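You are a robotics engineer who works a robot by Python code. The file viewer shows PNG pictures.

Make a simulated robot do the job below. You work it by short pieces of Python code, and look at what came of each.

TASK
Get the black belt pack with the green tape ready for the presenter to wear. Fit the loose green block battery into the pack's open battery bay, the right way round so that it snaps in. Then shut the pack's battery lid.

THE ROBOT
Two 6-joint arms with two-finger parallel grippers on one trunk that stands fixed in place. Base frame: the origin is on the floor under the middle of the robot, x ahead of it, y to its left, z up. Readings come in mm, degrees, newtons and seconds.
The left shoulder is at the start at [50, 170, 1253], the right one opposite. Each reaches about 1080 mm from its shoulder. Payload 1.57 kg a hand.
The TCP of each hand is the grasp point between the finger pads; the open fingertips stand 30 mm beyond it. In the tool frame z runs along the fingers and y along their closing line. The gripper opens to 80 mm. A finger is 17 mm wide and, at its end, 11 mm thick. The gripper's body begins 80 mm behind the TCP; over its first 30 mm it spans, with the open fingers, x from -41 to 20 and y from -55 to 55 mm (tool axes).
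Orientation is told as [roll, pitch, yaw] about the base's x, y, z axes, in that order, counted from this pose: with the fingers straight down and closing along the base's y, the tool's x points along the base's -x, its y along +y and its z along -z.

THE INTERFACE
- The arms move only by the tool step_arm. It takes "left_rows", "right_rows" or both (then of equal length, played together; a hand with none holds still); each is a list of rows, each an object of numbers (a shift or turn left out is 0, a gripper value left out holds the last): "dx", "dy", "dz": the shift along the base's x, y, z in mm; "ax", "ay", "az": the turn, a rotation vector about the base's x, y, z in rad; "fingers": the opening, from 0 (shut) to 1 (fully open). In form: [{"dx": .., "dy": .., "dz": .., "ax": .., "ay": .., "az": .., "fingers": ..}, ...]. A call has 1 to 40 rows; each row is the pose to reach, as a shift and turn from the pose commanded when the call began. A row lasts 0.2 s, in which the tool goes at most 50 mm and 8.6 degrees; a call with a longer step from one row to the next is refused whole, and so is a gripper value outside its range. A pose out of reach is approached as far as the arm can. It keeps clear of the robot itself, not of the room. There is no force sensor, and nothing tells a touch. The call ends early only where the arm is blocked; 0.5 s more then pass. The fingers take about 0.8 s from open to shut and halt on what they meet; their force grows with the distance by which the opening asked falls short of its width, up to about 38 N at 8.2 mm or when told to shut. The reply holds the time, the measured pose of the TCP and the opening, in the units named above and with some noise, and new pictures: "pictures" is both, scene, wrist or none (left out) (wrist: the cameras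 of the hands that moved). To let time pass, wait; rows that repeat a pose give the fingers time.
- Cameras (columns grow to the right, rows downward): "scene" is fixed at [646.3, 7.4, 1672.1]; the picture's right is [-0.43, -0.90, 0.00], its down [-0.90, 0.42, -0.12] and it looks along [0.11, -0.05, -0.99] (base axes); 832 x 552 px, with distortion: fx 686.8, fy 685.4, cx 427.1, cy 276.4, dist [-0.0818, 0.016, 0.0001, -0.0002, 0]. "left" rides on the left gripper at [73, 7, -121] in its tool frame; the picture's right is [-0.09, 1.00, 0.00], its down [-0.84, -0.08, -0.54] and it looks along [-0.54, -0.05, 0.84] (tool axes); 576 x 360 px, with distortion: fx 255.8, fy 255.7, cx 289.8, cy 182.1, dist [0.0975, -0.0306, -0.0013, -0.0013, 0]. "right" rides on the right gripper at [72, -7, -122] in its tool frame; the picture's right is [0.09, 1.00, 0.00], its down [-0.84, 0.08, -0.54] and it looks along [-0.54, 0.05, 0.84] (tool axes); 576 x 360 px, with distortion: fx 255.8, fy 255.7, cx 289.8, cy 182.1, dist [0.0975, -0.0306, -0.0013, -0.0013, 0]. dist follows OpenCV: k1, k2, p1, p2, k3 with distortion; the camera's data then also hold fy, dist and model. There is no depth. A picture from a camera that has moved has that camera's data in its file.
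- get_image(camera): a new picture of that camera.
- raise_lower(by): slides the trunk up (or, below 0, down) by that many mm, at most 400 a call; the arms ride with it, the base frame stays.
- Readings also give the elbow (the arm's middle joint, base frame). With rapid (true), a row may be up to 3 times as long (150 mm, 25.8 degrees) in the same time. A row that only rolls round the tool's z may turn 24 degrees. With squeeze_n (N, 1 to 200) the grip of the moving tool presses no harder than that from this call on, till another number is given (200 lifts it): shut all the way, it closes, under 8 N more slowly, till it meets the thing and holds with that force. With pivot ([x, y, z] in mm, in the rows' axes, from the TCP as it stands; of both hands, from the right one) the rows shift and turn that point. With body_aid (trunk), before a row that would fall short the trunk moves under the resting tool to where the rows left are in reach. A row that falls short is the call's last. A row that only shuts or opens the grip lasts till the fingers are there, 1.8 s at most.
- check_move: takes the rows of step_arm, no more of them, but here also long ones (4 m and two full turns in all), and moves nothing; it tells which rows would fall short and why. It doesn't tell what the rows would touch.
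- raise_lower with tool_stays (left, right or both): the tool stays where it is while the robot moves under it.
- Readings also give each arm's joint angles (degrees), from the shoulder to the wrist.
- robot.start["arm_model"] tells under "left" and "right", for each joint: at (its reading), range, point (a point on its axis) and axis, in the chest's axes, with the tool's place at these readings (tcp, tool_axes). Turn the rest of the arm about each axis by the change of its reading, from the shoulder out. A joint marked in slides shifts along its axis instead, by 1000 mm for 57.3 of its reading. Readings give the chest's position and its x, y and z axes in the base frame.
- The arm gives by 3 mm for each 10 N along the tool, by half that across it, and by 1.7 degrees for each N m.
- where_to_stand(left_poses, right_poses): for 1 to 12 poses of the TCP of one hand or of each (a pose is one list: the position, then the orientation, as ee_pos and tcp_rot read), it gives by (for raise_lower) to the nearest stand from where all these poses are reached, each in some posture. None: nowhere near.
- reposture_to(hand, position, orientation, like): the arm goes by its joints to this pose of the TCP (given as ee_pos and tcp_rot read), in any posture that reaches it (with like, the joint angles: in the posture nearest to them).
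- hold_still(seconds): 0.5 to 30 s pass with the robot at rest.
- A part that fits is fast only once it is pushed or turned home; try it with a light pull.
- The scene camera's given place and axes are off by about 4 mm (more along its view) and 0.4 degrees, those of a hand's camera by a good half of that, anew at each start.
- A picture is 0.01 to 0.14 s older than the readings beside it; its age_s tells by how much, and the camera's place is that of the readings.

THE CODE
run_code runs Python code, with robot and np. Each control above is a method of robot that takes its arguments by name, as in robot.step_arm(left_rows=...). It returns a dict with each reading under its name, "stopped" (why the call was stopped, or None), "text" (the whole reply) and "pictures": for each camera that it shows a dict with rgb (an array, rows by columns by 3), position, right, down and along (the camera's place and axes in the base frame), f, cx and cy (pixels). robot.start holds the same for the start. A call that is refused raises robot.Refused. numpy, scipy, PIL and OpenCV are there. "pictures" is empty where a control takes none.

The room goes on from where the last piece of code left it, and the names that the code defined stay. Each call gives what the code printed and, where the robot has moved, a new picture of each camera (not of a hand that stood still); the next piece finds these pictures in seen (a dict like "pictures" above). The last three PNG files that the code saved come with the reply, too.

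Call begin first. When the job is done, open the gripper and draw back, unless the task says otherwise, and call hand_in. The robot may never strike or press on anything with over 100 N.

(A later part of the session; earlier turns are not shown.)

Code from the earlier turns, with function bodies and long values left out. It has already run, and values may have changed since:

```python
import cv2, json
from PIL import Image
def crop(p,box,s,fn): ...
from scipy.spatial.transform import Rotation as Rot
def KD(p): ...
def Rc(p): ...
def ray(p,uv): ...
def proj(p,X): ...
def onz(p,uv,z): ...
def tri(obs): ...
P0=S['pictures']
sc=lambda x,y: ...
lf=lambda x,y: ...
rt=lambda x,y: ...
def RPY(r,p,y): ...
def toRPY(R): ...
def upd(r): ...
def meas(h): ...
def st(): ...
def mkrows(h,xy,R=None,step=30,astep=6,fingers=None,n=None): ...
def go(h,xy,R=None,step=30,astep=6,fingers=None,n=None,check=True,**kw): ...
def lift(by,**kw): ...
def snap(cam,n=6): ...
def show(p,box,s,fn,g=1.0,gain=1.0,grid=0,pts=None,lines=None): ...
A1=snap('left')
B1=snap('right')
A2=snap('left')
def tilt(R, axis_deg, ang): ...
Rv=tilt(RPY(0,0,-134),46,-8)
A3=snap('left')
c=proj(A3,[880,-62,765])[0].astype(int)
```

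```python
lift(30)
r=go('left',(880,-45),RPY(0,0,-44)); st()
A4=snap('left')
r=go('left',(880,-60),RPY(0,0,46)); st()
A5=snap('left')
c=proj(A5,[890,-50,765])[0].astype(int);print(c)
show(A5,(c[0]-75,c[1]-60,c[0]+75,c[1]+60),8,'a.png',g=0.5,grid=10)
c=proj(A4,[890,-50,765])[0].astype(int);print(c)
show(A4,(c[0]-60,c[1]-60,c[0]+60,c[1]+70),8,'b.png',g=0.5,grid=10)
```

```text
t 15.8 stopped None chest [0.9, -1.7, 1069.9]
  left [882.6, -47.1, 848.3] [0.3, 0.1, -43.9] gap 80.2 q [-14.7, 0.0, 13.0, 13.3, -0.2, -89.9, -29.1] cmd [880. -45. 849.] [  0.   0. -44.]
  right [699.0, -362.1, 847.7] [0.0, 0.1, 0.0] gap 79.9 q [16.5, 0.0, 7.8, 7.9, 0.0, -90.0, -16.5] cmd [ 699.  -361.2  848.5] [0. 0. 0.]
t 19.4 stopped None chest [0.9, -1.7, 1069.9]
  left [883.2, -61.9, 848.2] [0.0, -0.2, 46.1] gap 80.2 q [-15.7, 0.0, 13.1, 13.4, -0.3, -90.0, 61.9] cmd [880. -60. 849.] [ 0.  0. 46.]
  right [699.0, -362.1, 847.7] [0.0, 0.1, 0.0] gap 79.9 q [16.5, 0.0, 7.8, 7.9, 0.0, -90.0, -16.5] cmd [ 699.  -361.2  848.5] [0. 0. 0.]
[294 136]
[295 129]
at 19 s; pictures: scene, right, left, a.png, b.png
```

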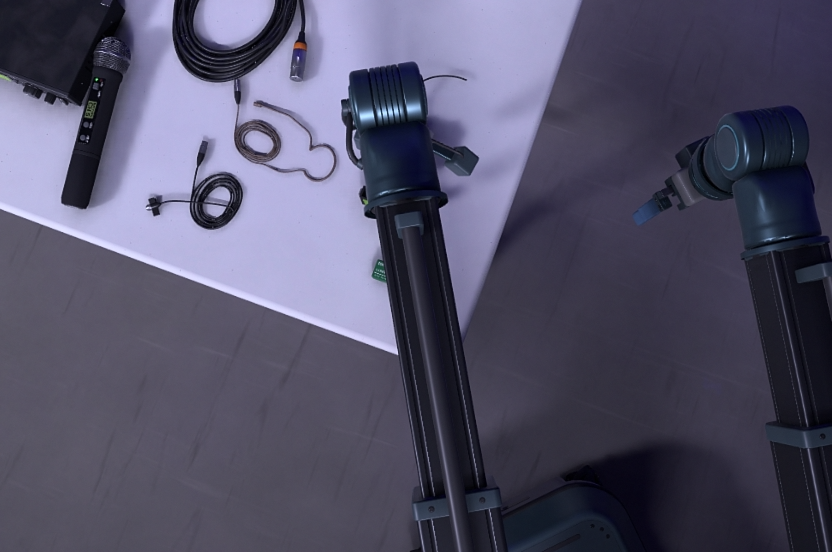

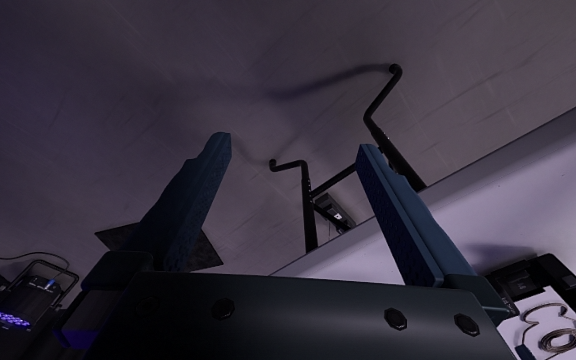

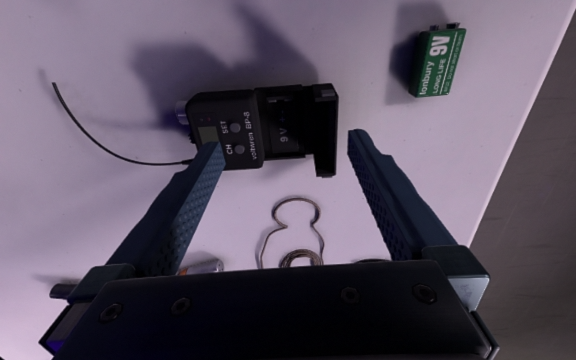

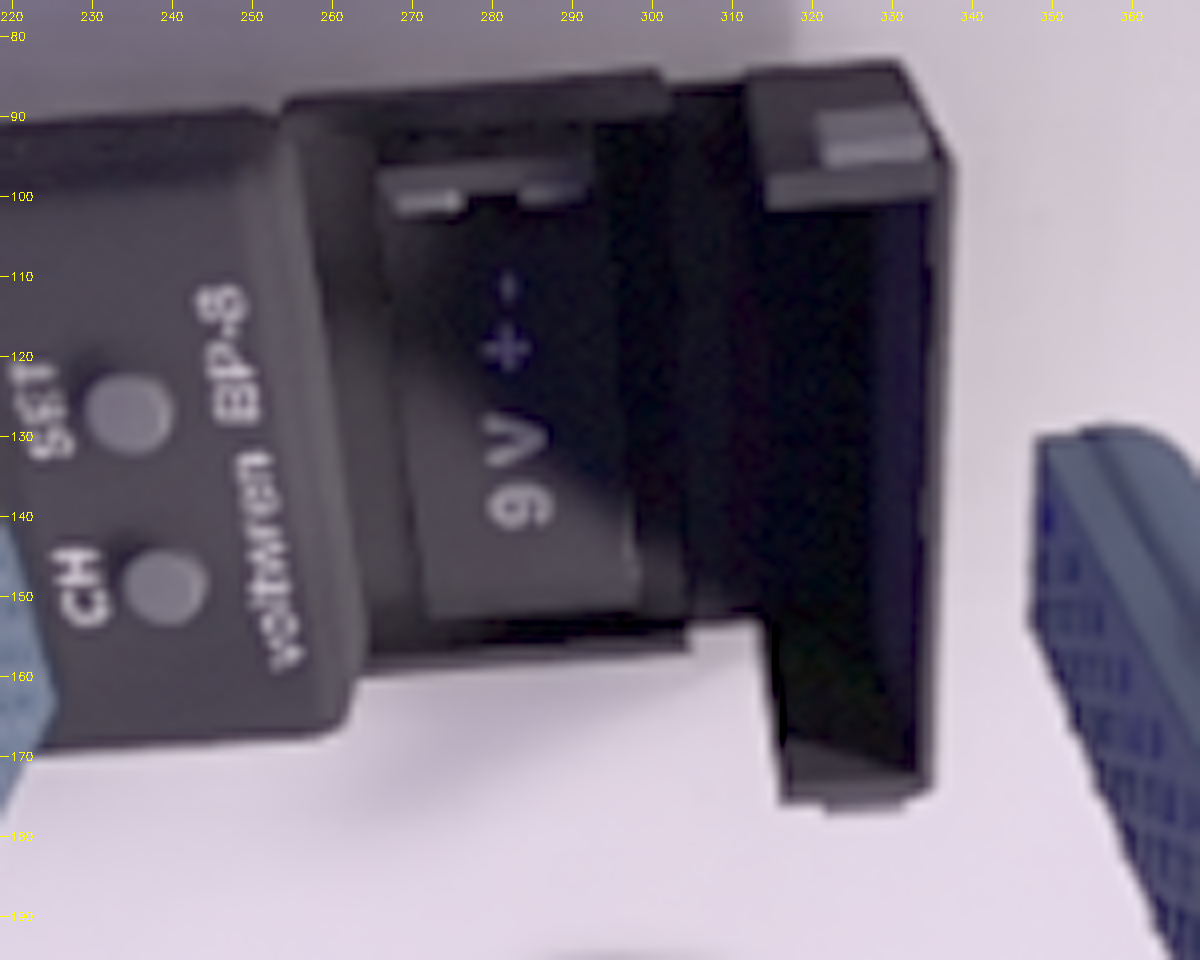

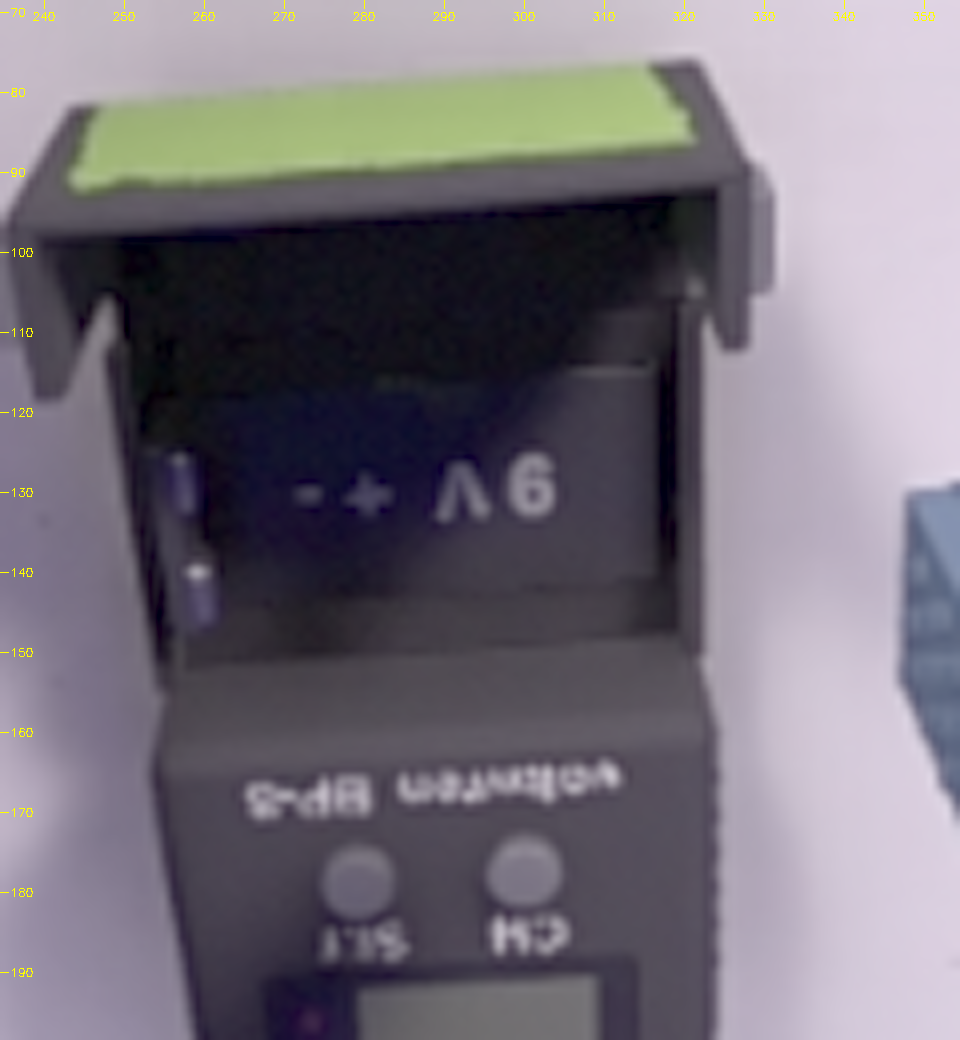

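```python
r=go('left',(880,-42),RPY(0,0,136)); st()
A6=snap('left')
c=proj(A6,[890,-50,765])[0].astype(int);print(c)
show(A6,(c[0]-60,c[1]-60,c[0]+60,c[1]+70),8,'a.png',g=0.45,grid=10)
r=go('left',(740,-30),RPY(0,0,46)); 
lift(-40); st()
A7=snap('left')
c=proj(A7,[777,-2,755])[0].astype(int);print(c)
show(A7,(c[0]-40,c[1]-45,c[0]+40,c[1]+45),11,'b.png',g=0.7,grid=10)
```

```text
t 23.0 stopped None chest [0.9, -1.7, 1069.9]
  left [883.0, -44.5, 847.2] [0.0, -0.4, 136.2] gap 80.2 q [-14.5, 0.0, 13.0, 13.3, -0.2, -90.2, 150.7] cmd [880. -42. 849.] [  0.   0. 136.]
  right [699.0, -362.1, 847.7] [0.0, 0.1, 0.0] gap 79.9 q [16.5, 0.0, 7.8, 7.9, 0.0, -90.0, -16.5] cmd [ 699.  -361.2  848.5] [0. 0. 0.]
[287 109]
t 27.6 stopped None chest [2.0, -0.2, 1031.0]
  left [742.0, -33.8, 808.5] [0.2, 0.0, 46.2] gap 80.2 q [-16.3, 0.0, 9.1, 9.3, -0.1, -90.0, 62.4] cmd [740. -30. 809.] [ 0.  0. 46.]
  right [700.1, -360.9, 808.7] [0.0, 0.1, 0.0] gap 79.9 q [16.4, 0.0, 7.8, 8.0, 0.0, -90.0, -16.5] cmd [ 699.  -361.2  808.5] [0. 0. 0.]
[290 188]
at 28 s; pictures: scene, right, left, a.png, b.png
```

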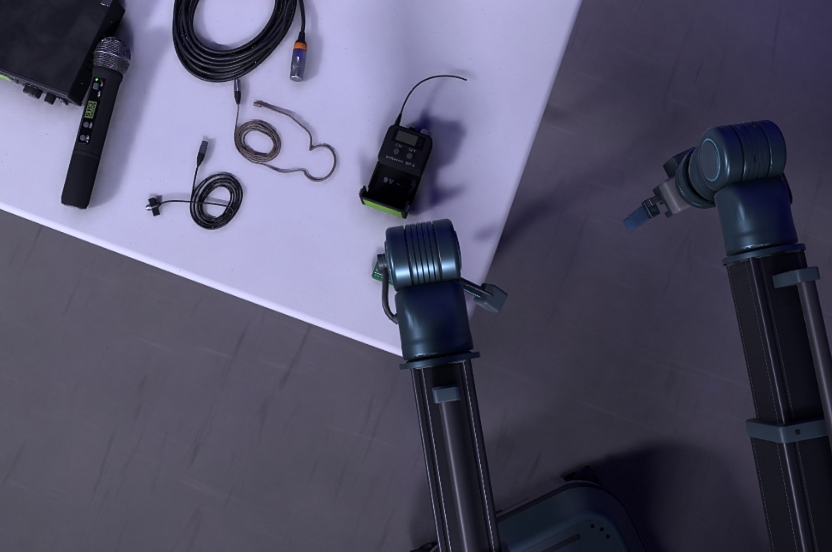

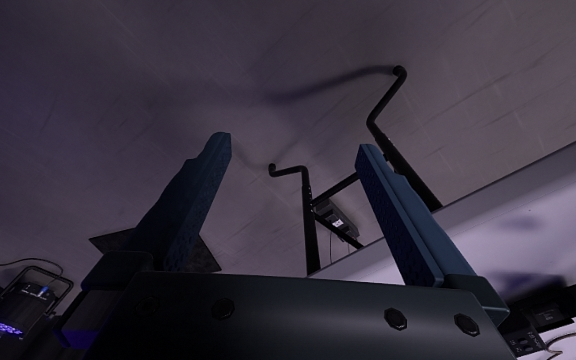

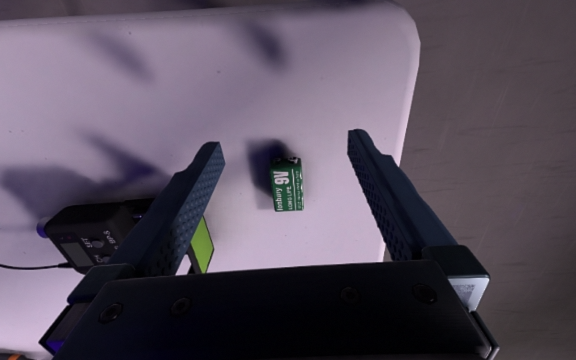

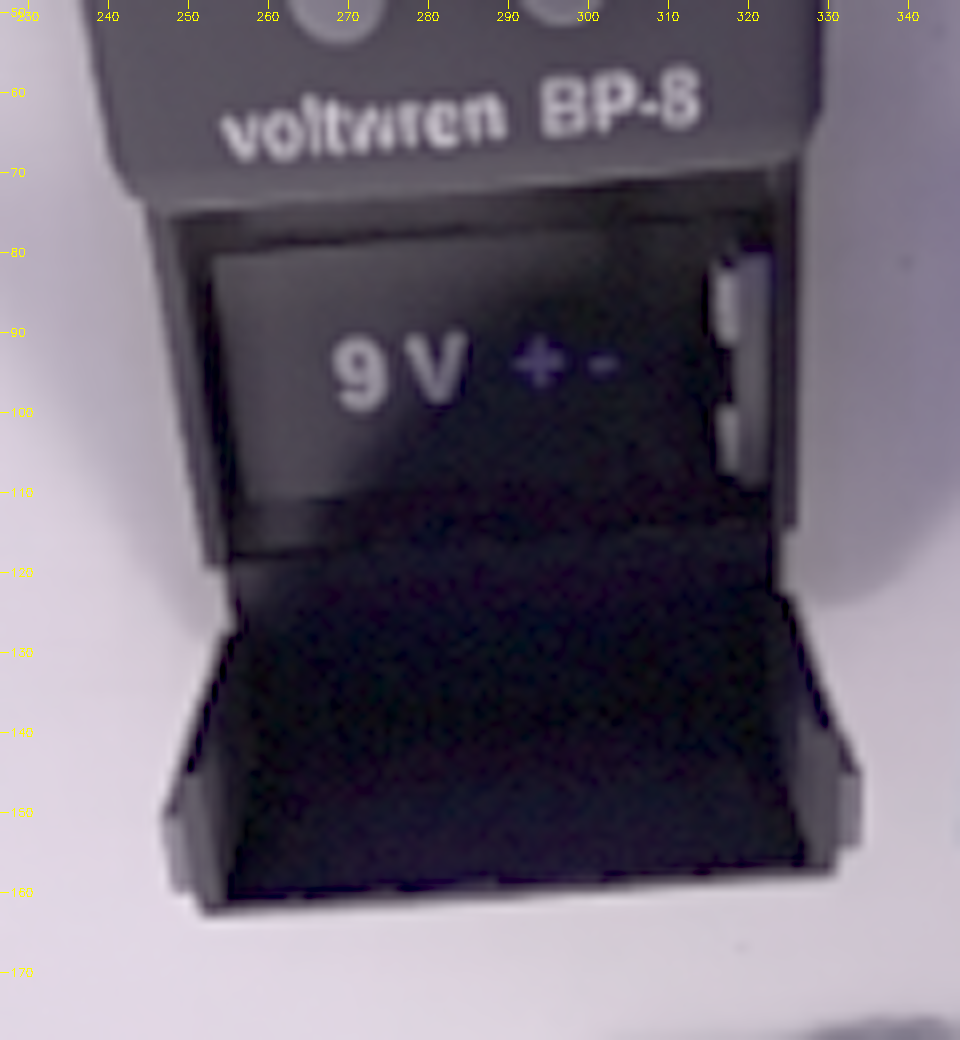

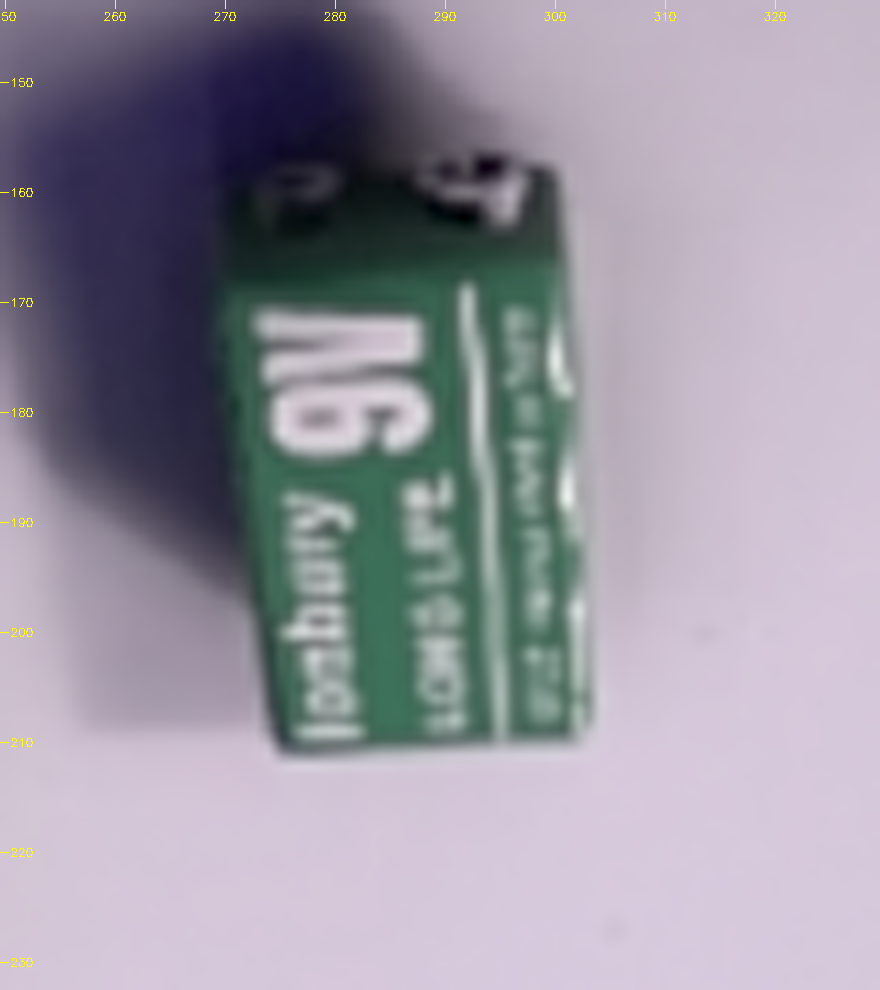

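```python
from scipy.optimize import least_squares
V={'A1':(A1,235,95,8),'A2':(A2,206,57,7),'A3':(A3,229,154,9),'A4':(A4,235,69,8),'A5':(A5,219,76,8),'A6':(A6,227,49,8)}
def px(v,X,Y):
    _,x0,y0,s=V[v]; return np.array([(X+.5)/s-.5+x0,(Y+.5)/s-.5+y0])
F={'plus':dict(A1=(408,434),A2=(658,481),A3=(549,349),A4=(368,495),A5=(505,349),A6=(540,362)),
'minus':dict(A1=(364,429),A2=(657,528),A3=(548,402),A4=(311,493),A5=(508,287),A6=(603,362)),
'nine':dict(A1=(539,425),A2=(653,342),A3=(537,194),A4=(532,485),A5=(520,506),A6=(360,373)),
'CH':dict(A1=(531,724),A2=(972,403),A3=(969,297),A4=(525,871),A5=(166,587)),
'SET':dict(A1=(402,733),A3=(964,462),A4=(358,882),A5=(130,412)),
'Lwall_rear':dict(A5=(690,652),A6=(207,567)),
'Rwall_rear':dict(A2=(543,677),A3=(402,588),A6=(795,528)),
'plate_rear':dict(A3=(478,590),A6=(768,487),A5=(588,160)),
'plate_front':dict(A3=(683,566),A6=(772,253),A5=(378,171)),
'con_front':dict(A2=(714,636),A3=(635,543),A4=(201,598),A5=(430,203),A6=(724,305)),
'con_rear':dict(A2=(620,643),A3=(512,561),A4=(182,484),A5=(548,193),A6=(728,438)),
'Lcheek':dict(A5=(781,803),A4=(748,350),A2=(413,288),A3=(262,282),A1=(694,355)),
'Rcheek':dict(A2=(473,806),A4=(38,399),A5=(765,178),A1=(172,388)),
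'lidL':dict(A6=(203,913),A5=(935,788),A2=(258,297),A3=(55,310)),
'lidR':dict(A6=(833,874),A2=(350,808),A5=(955,165)),
'lidLlow':dict(A4=(698,61),A2=(302,209),A3=(64,81),A1=(665,122)),
'lidRlow':dict(A4=(71,108),A5=(900,62),A1=(190,155)),
'floorFL':dict(A2=(749,222),A5=(430,618),A6=(212,256),A4=(657,575)),
'floorRL':dict(A2=(549,233),A5=(638,608),A6=(245,503),A4=(652,372)),
'wallFL':dict(A5=(360,676),A6=(143,203),A4=(703,652),A1=(668,563)),
'wallFR':dict(A3=(768,540),A2=(815,660),A6=(802,152),A4=(160,690)),
}
names=list(F); vn=list(V)
X0=np.array([tri([(V[v][0],px(v,*xy)) for v,xy in F[n].items()])[0] for n in names])
def corr(p,m,d=None):
    q=dict(p); R=Rc(p); R2=Rot.from_rotvec(m[3:]).as_matrix()@R
    q['position']=p['position']+R.T@m[:3]
    if d is not None:
        q['position']=q['position']+d[:3]; R2=R2@Rot.from_rotvec(d[3:]).as_matrix()
    q['right'],q['down'],q['along']=R2; return q
def res(x):
    m=x[:6]; d=x[6:6+6*len(vn)].reshape(-1,6); X=x[6+6*len(vn):].reshape(-1,3)
    cams={v:corr(V[v][0],m,d[i]) for i,v in enumerate(vn)}
    r=[m[:3]/2.0,m[3:]/np.radians(.25),(d[:,:3]/0.6).ravel(),(d[:,3:]/np.radians(.12)).ravel()]
    for i,n in enumerate(names):
        for v,xy in F[n].items(): r.append((proj(cams[v],X[i])[0]-px(v,*xy))/0.4)
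    return np.concatenate(r)
sol=least_squares(res,np.r_[np.zeros(6+6*len(vn)),X0.ravel()],loss='soft_l1',x_scale='jac')
mL=sol.x[:6]; dV=sol.x[6:6+6*len(vn)].reshape(-1,6); X=sol.x[6+6*len(vn):].reshape(-1,3)
print('mount',mL[:3],np.degrees(mL[3:])); print(dV[:,:3],np.degrees(dV[:,3:]))
C={v:corr(V[v][0],mL,dV[i]) for i,v in enumerate(vn)}
XP=dict(zip(names,X))
dv=(XP['lidL']-XP['lidR'])+(XP['Lcheek']-XP['Rcheek'])+(XP['Lwall_rear']-XP['Rwall_rear'])+(XP['wallFL']-XP['wallFR'])+(XP['lidLlow']-XP['lidRlow'])
hd=np.degrees(np.arctan2(dv[1],dv[0]))-90; print('heading',hd,dv)
U=np.array([np.cos(np.radians(hd)),np.sin(np.radians(hd)),0]);W=np.array([-U[1],U[0],0])
O=(XP['floorFL']+XP['floorRL'])/2; O=O+W*((XP['Lwall_rear']+XP['Rwall_rear']+XP['wallFL']+XP['wallFR'])/4-O)@np.outer(W,W)@np.eye(3) if False else O
mid=(XP['Lwall_rear']+XP['Rwall_rear']+XP['wallFL']+XP['wallFR'])/4
O=O+W*np.dot(mid-O,W); O[2]=0; print('O',O)
def topack(X): return np.array([np.dot(X-O,U),np.dot(X-O,W),X[2]])
def frompack(u,v,z): return O+u*U+v*W+np.array([0,0,z])
for n in names:
    e=[np.linalg.norm(proj(C[v],XP[n])[0]-px(v,*xy)) for v,xy in F[n].items()]
    print(n.ljust(12),topack(XP[n]),np.array(e))
```

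```text
mount [ 3.08  0.72 -0.44] [ 0.26 -0.07 -0.11]
[[ 0.01 -0.33  0.12]
 [ 0.38 -0.32 -0.1 ]
 [-0.43  0.33 -0.16]
 [ 0.01  0.37  0.37]
 [ 0.05  0.11 -0.11]
 [-0.03 -0.14 -0.08]] [[ 0.06 -0.02 -0.  ]
 [ 0.05  0.05 -0.03]
 [-0.03 -0.05  0.04]
 [-0.05  0.02  0.  ]
 [-0.02  0.02  0.03]
 [ 0.02  0.01 -0.02]]
heading -44.85521714527781 [221.81 222.93   2.34]
O [892.03 -57.76   0.  ]
plus         [ -0.17  -5.42 752.  ] [0.18 0.25 0.05 0.12 0.3  0.08]
minus        [ -0.85 -11.95 751.74] [0.29 0.12 0.24 0.33 0.04 0.17]
nine         [  0.04  13.06 751.91] [0.17 0.2  0.05 0.1  0.09 0.09]
CH           [ 36.61   9.49 774.28] [0.13 0.12 0.08 0.15 0.17]
SET          [ 36.55  -9.5  774.4 ] [0.18 0.11 0.11 0.09]
Lwall_rear   [-18.26  31.79 754.52] [0.19 0.17]
Rwall_rear   [-18.35 -31.48 754.99] [0.29 0.17 0.09]
plate_rear   [-10.77 -27.29 762.43] [0.46 0.94 0.48]
plate_front  [ 10.59 -27.88 762.34] [0.1  0.37 0.43]
con_front    [  6.   -23.99 761.8 ] [0.15 0.24 0.37 0.49 0.63]
con_rear     [ -6.6  -24.13 761.55] [0.26 0.36 0.21 0.5  0.37]
Lcheek       [-25.64  31.68 789.61] [0.33 0.11 0.35 0.15 0.17]
Rcheek       [-25.97 -31.64 789.37] [0.32 0.1  0.51 0.22]
lidL         [-41.72  31.59 789.1 ] [0.41 0.18 0.18 0.16]
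lidR         [-41.83 -31.27 788.98] [0.16 0.16 0.17]
lidLlow      [-42.03  31.72 751.46] [0.31 0.08 0.23 0.16]
lidRlow      [-42.28 -31.06 751.3 ] [0.12 0.22 0.13]
floorFL      [ 12.18  26.54 751.64] [0.37 0.13 0.03 0.21]
floorRL      [-12.18  26.82 752.42] [0.45 0.45 0.1  0.69]
wallFL       [ 18.99  30.97 758.81] [1.83 0.58 0.39 0.88]
wallFR       [ 19.78 -31.28 756.5 ] [1.17 0.26 2.49 0.05]
at 28 s; pictures: none, as the robot has not moved
```

```python
def CL(p): return corr(p,mL)
def ortho(p,z,ur,vr,s=10,g=0.5,gain=1,grid=10):
    us=np.arange(ur[1],ur[0],-1/s)-.5/s; vs=np.arange(vr[1],vr[0],-1/s)-.5/s
    vv,uu=np.meshgrid(vs,us)
    X=O+uu[...,None]*U+vv[...,None]*W; X[...,2]=z
    uv=proj(p,X.reshape(-1,3)).reshape(*uu.shape,2).astype(np.float32)
    a=cv2.remap(np.asarray(p['rgb'],np.float32)/255,uv[...,0],uv[...,1],cv2.INTER_CUBIC)
    a=(np.clip(a*gain,0,1)**g*255).astype(np.uint8).copy()
    if grid:
        for u in range(int(np.ceil(ur[0]/grid))*grid,int(ur[1])+1,grid):
            Y=int((ur[1]-u)*s); cv2.line(a,(0,Y),(8,Y),(255,255,0),1); cv2.putText(a,str(u),(10,Y+4),0,.4,(255,255,0),1)
        for v in range(int(np.ceil(vr[0]/grid))*grid,int(vr[1])+1,grid):
            Xp=int((vr[1]-v)*s); cv2.line(a,(Xp,0),(Xp,8),(255,255,0),1); cv2.putText(a,str(v),(Xp-10,20),0,.4,(255,255,0),1)
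    return a
ims=[ortho(C[v],752,(-25,25),(-37,37),8,g=0.55,gain=2.5) for v in ('A2','A3','A4','A5','A6','A1')]
Image.fromarray(np.vstack([np.hstack(ims[0:2]),np.hstack(ims[2:4]),np.hstack(ims[4:6])])).save('a.png')
r=go('left',(781,2),RPY(0,0,46)); A8=snap('left')
r=go('left',(781,2),RPY(0,0,-44)); A9=snap('left')
r=go('left',(781,2),RPY(0,0,-134)); A10=snap('left'); st()
print(topack(np.array([777,0,760.])))
ims=[ortho(CL(p),758,(-145,-95),(-75,-5),8,g=0.7) for p in (A7,A8,A9,A10,A5,A1)]
Image.fromarray(np.vstack([np.hstack(ims[0:2]),np.hstack(ims[2:4]),np.hstack(ims[4:6])])).save('b.png')
```

```text
t 35.6 stopped None chest [2.1, -0.2, 1031.0]
  left [781.9, -0.7, 809.0] [-0.3, 0.1, -134.1] gap 80.2 q [-13.1, 0.0, 10.0, 10.2, -0.2, -90.1, -121.1] cmd [781.   2. 809.] [   0.    0. -134.]
  right [700.2, -360.9, 808.7] [0.0, 0.1, 0.0] gap 79.9 q [16.4, 0.0, 7.8, 8.0, 0.0, -90.0, -16.4] cmd [ 699.  -361.2  808.5] [0. 0. 0.]
[-122.28  -40.19  760.  ]
at 36 s; pictures: scene, left, a.png, b.png
```

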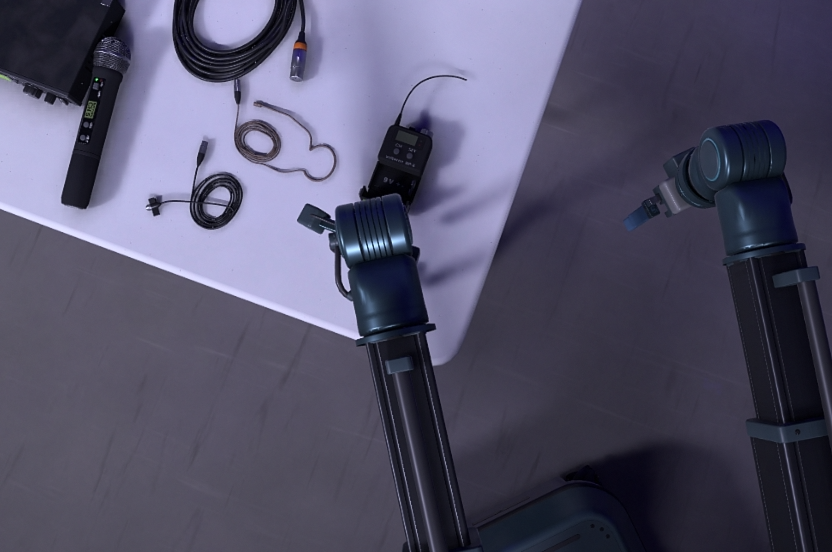

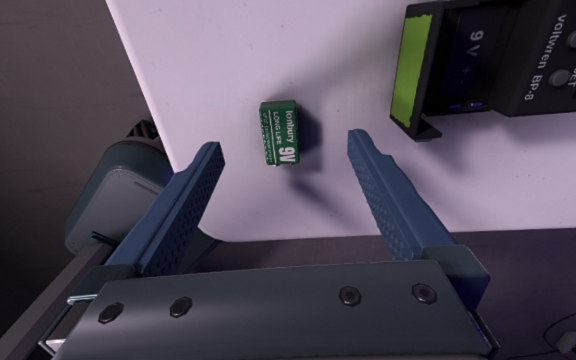

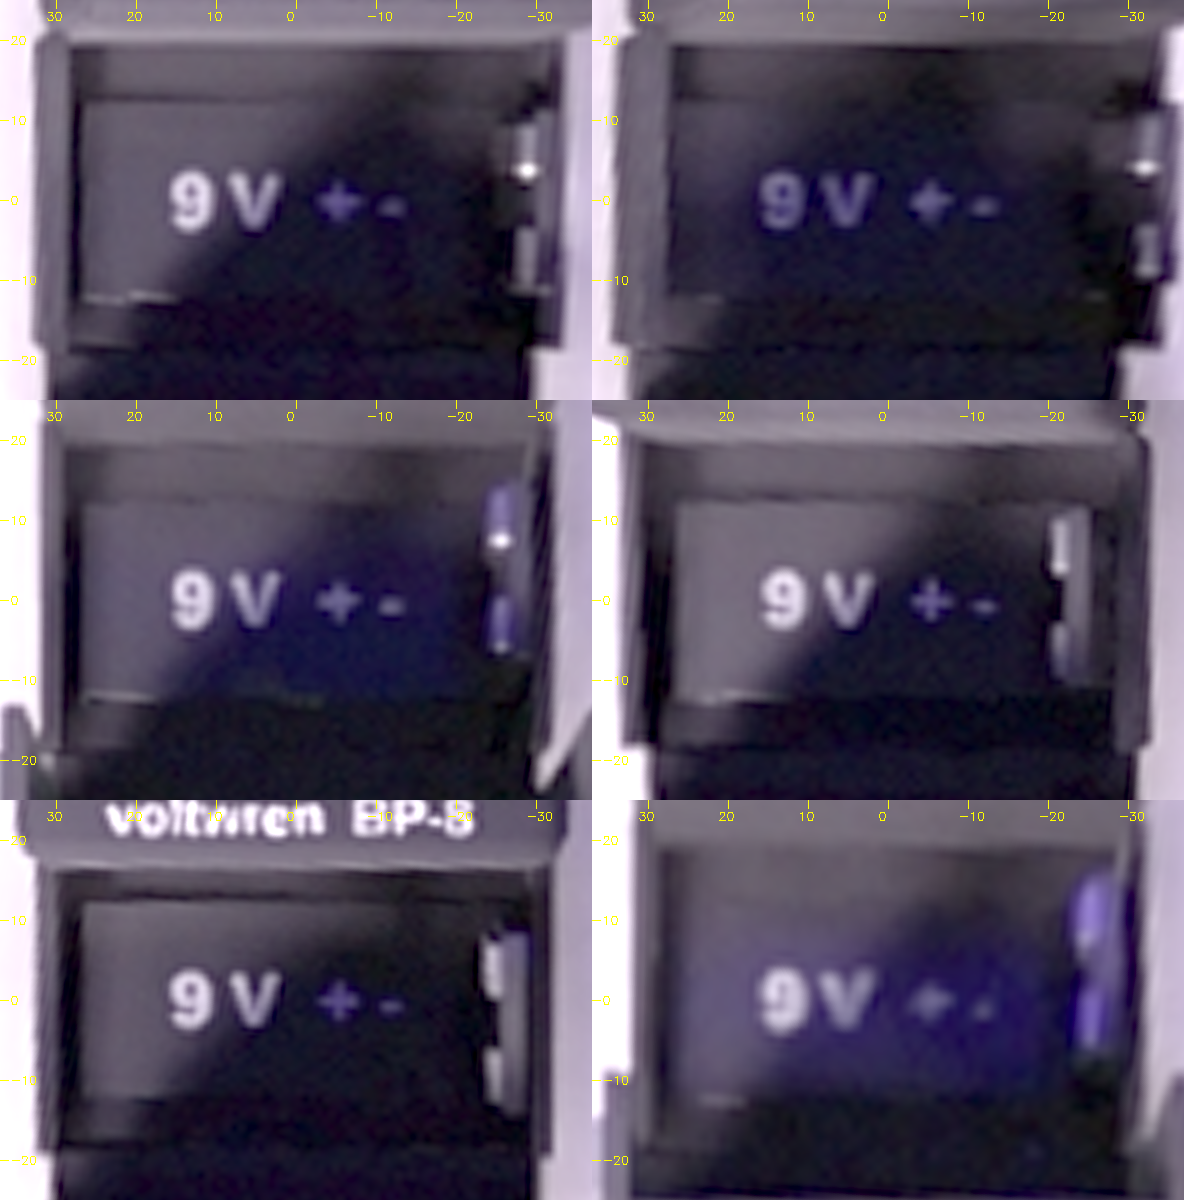

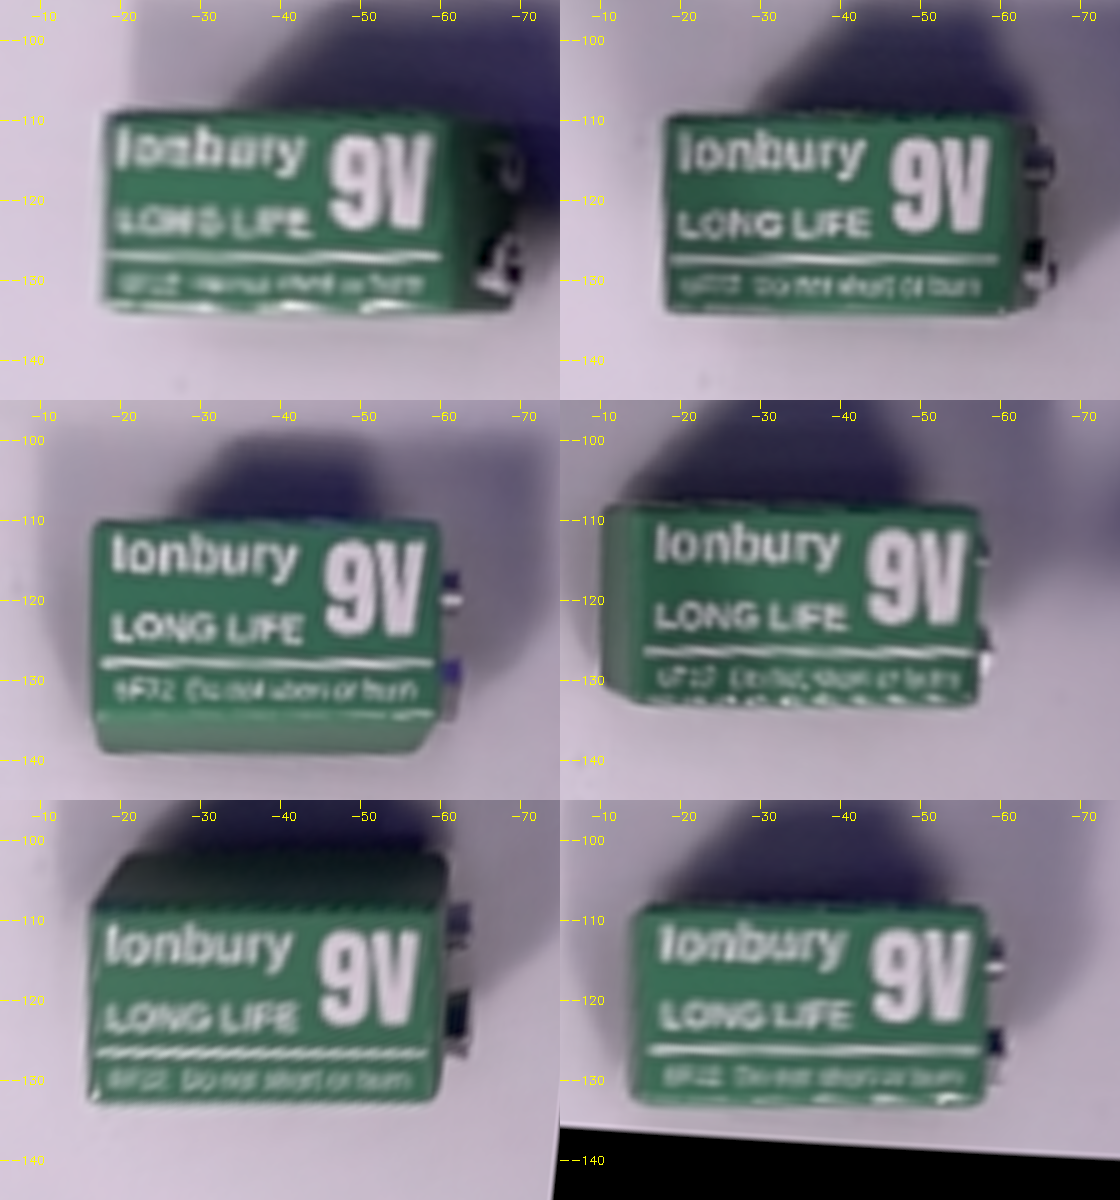

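```python
views=[CL(p) for p in (A7,A8,A9,A10,A5,A1)]
def ob(i,X,Y):
    X-=560*(i%2); Y-=400*(i//2)
    u=-95-(Y+.5)/8; v=-5-(X+.5)/8
    return views[i],proj(views[i],frompack(u,v,758))[0]
for n,l in {'9V':[(0,379,182),(1,940,185),(2,374,588),(3,916,578),(4,368,977),(5,921,976)],
 'lineL':[(0,108,256),(1,670,259),(2,100,663),(3,644,652),(4,96,1053),(5,646,1050)],
 'lineR':[(0,442,257),(1,998,260),(2,434,663),(3,973,653),(4,429,1053),(5,981,1050)]}.items():
    X,e=tri([ob(*a) for a in l]); print(n,topack(X),e)
# plane sweep on the top face
for z in (752,753,754,755,756,757):
    ims=[ortho(p,z,(-132,-111),(-56,-19),4,g=1,grid=0)[...,0].astype(float) for p in views]
    ims=[(a-a.mean())/a.std() for a in ims]
    print(z,np.var(ims,0).mean())
ims=[ortho(p,738,(-145,-95),(-75,-5),8,g=0.7) for p in views]
Image.fromarray(np.vstack([np.hstack(ims[0:2]),np.hstack(ims[2:4]),np.hstack(ims[4:6])])).save('b.png')
show(A10,(375,0,576,150),6,'a.png',g=0.5,grid=10)
show(A7,(20,170,230,290),6,'c.png',g=0.5,grid=10)
```

```text
9V [-117.67  -51.21  755.76] [0.15 0.74 0.91 0.52 0.72 0.87]
lineL [-127.08  -16.71  755.52] [0.16 0.84 0.72 0.44 0.89 1.02]
lineR [-127.16  -58.79  755.55] [0.11 0.56 0.97 0.7  0.82 0.98]
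752 0.5540911710868158
753 0.4870613958567038
754 0.4104507847886872
755 0.333885864000727
756 0.2911514206807133
757 0.31332376098942455
at 36 s; pictures: b.png, a.png, c.png
```

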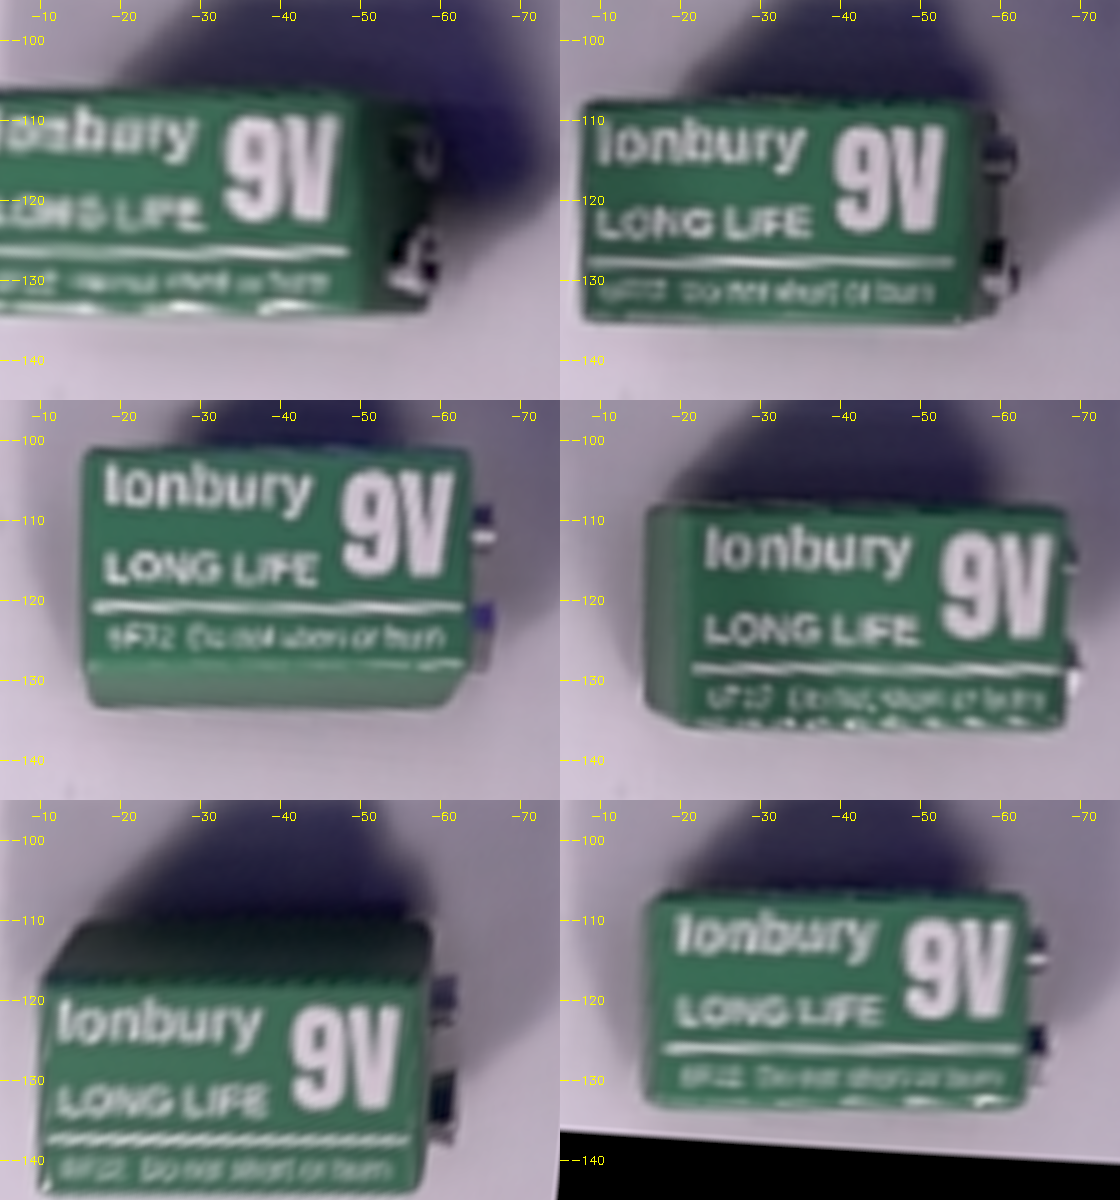

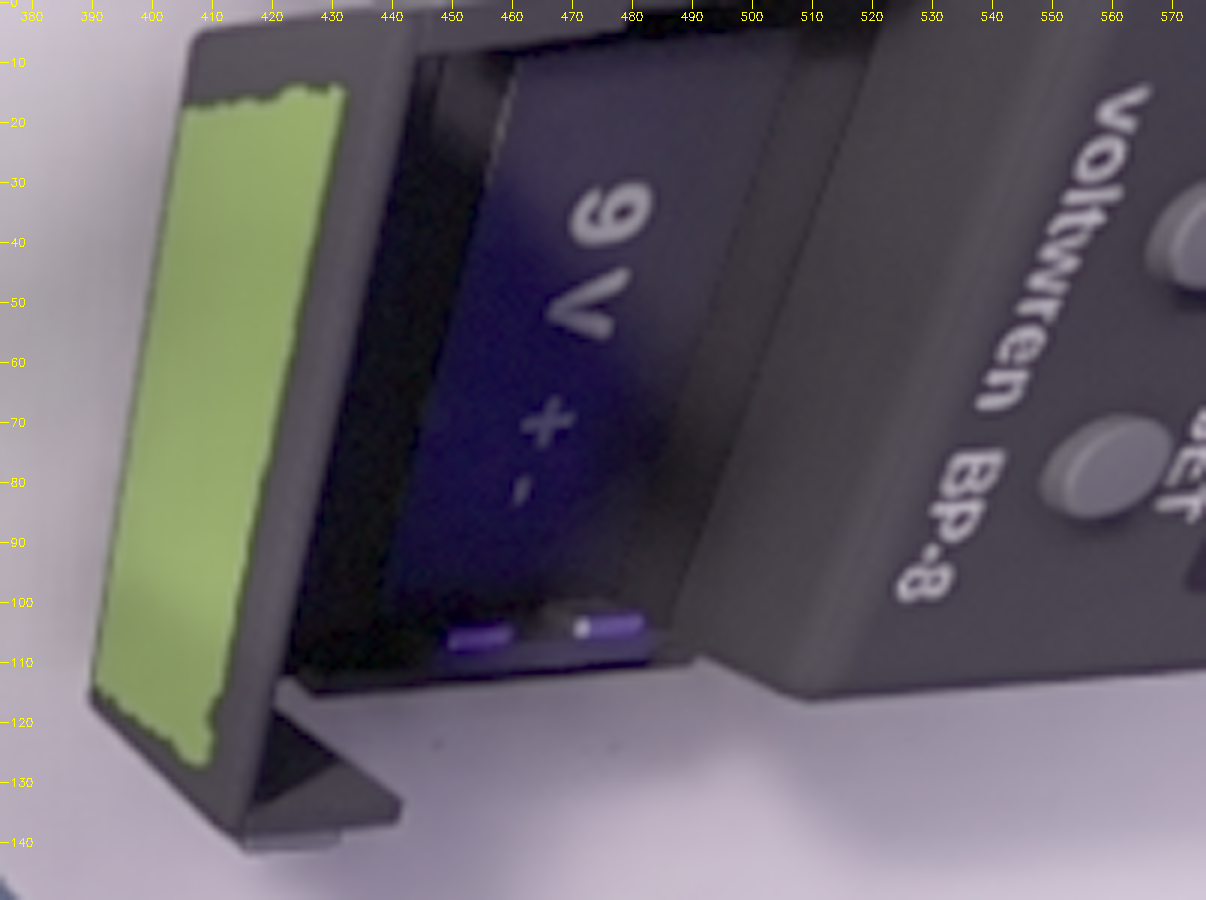

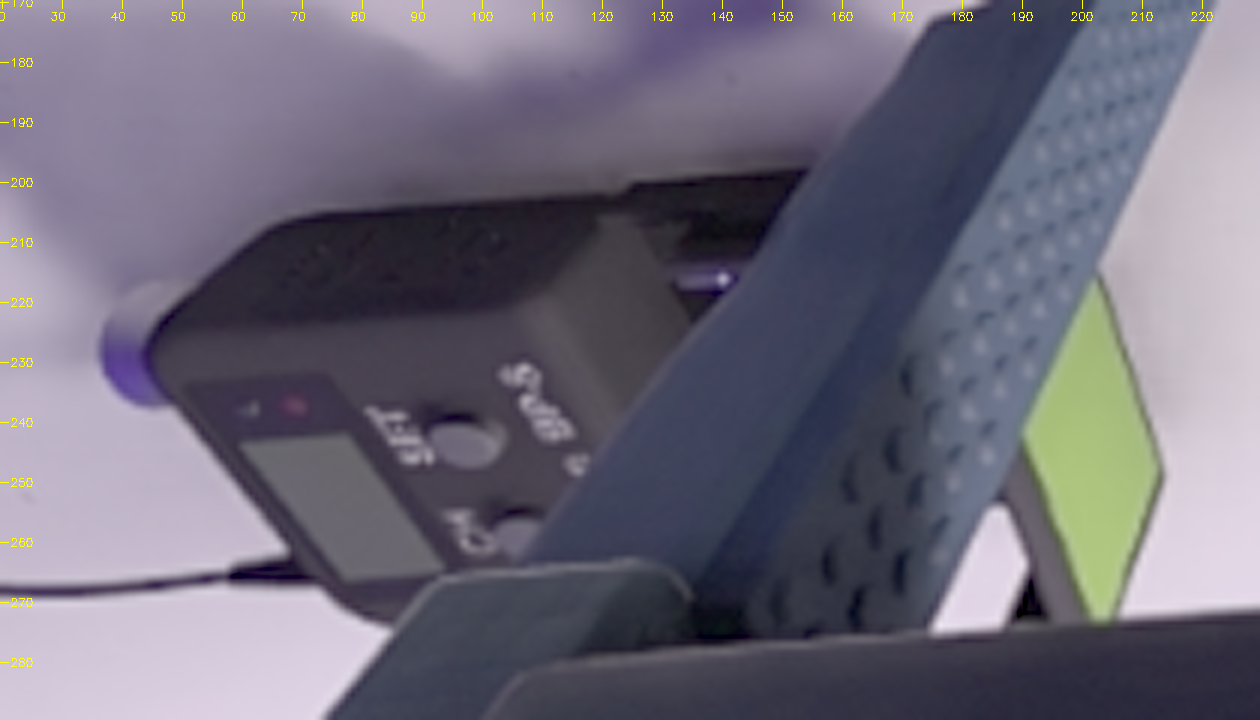

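```python
lift(40)
go('left',(560,330),RPY(0,0,0))
go('right',(885,-55),RPY(0,0,-44.85)); st()
B2=snap('right')
go('right',(885,-55),RPY(0,0,45.15)); B3=snap('right')
go('right',(885,-55),RPY(0,0,135.15)); B4=snap('right'); st()
ims=[ortho(p,752,(-45,45),(-40,40),5,g=0.55,gain=1.5) for p in (B2,B3,B4)]
Image.fromarray(np.hstack(ims)).save('a.png')
```

```text
t 44.6 stopped None chest [1.0, 0.2, 1070.1]
  left [560.0, 327.6, 849.2] [0.2, 0.1, 0.0] gap 80.2 q [17.0, 0.0, 3.7, 3.9, -0.2, -90.0, -17.0] cmd [560. 330. 849.] [0. 0. 0.]
  right [885.2, -53.5, 848.0] [0.1, 0.0, -45.0] gap 79.9 q [-7.9, 0.0, 12.6, 12.7, 0.0, -90.0, 53.0] cmd [885.  -55.  848.5] [  0.     0.   -44.85]
t 52.0 stopped None chest [1.1, 0.2, 1070.1]
  left [560.1, 327.8, 849.2] [0.2, 0.1, 0.0] gap 80.2 q [17.0, 0.0, 3.7, 3.9, -0.2, -90.0, -17.0] cmd [560. 330. 849.] [0. 0. 0.]
  right [884.4, -53.9, 847.8] [0.2, -0.1, 135.3] gap 79.9 q [-7.9, 0.0, 12.6, 12.7, -0.1, -90.1, -127.4] cmd [885.  -55.  848.5] [  0.     0.   135.15]
at 52 s; pictures: scene, right, left, a.png
```

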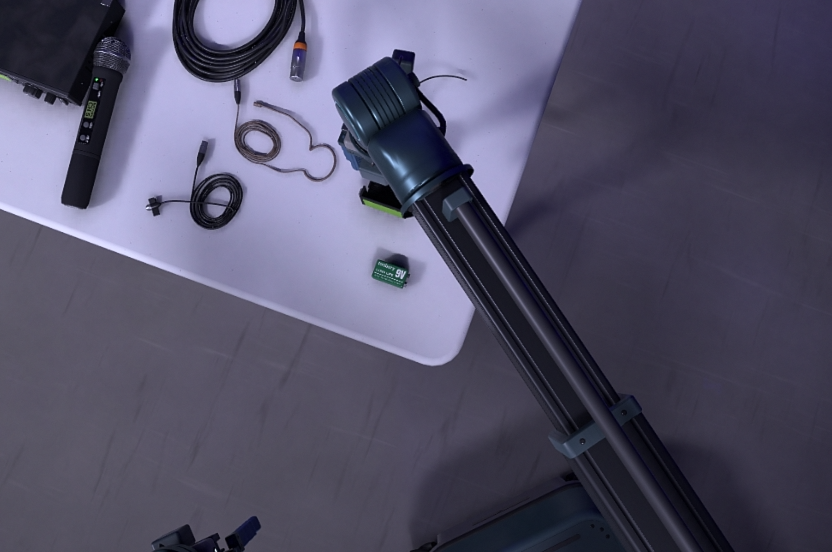

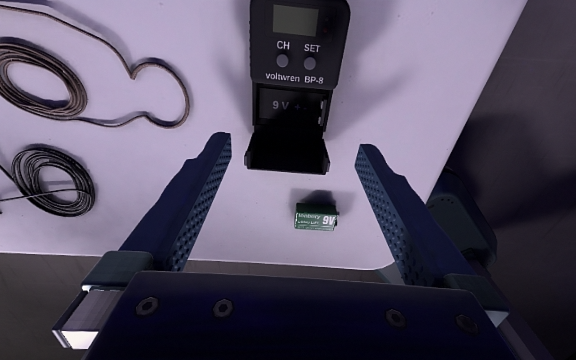

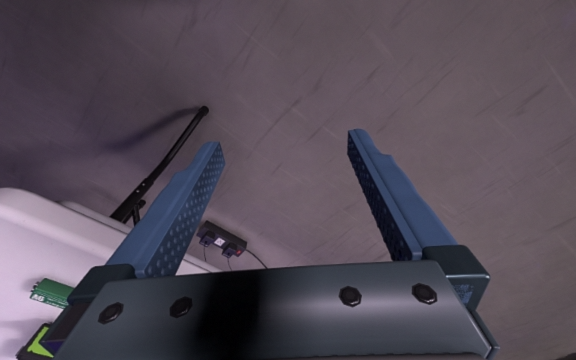

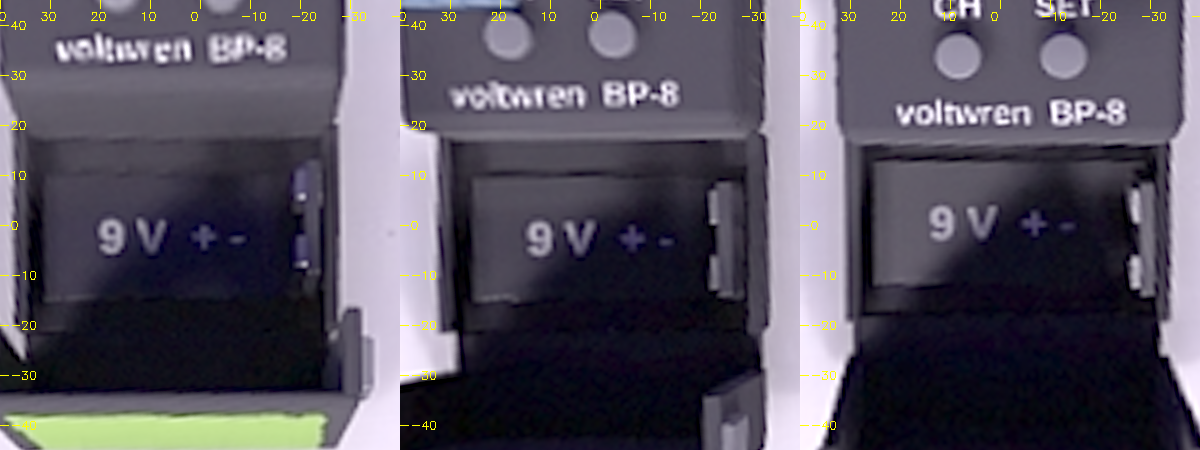

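```python
go('right',(885,-55),RPY(0,0,0))
go('right',(885,-55),RPY(0,0,-134.85)); B5=snap('right')
Rv=tilt(RPY(0,0,-134.85),45.15,-12)
go('right',(935,0),Rv); lift(-45); st(); B6=snap('right',12)
c=proj(B6,frompack(0,-20,757))[0].astype(int);print(c)
show(B6,(c[0]-60,c[1]-55,c[0]+60,c[1]+40),9,'a.png',g=0.5,grid=10)
show(B6,(c[0]-30,c[1]-20,c[0]+30,c[1]+25),18,'b.png',g=0.6,gain=3.5,grid=10)
lift(45)
ims=[ortho(p,752,(-45,45),(-40,40),7,g=0.55,gain=1.5) for p in (B2,B3,B4,B5)]
Image.fromarray(np.vstack([np.hstack(ims[:2]),np.hstack(ims[2:])])).save('c.png')
```

```text
t 64.6 stopped None chest [2.1, 0.9, 1024.7]
  left [560.7, 328.1, 803.0] [0.2, 0.1, 0.0] gap 80.2 q [17.1, 0.0, 3.7, 3.9, -0.2, -90.0, -17.0] cmd [560. 330. 804.] [0. 0. 0.]
  right [931.7, -2.7, 806.9] [11.3, -0.1, -134.9] gap 79.9 q [-13.1, 0.0, 13.5, 13.5, -9.6, -84.1, 148.5] cmd [935.     0.   808.31] [  12.      0.   -134.85]
[282 226]
at 66 s; pictures: scene, right, a.png, b.png, c.png
```

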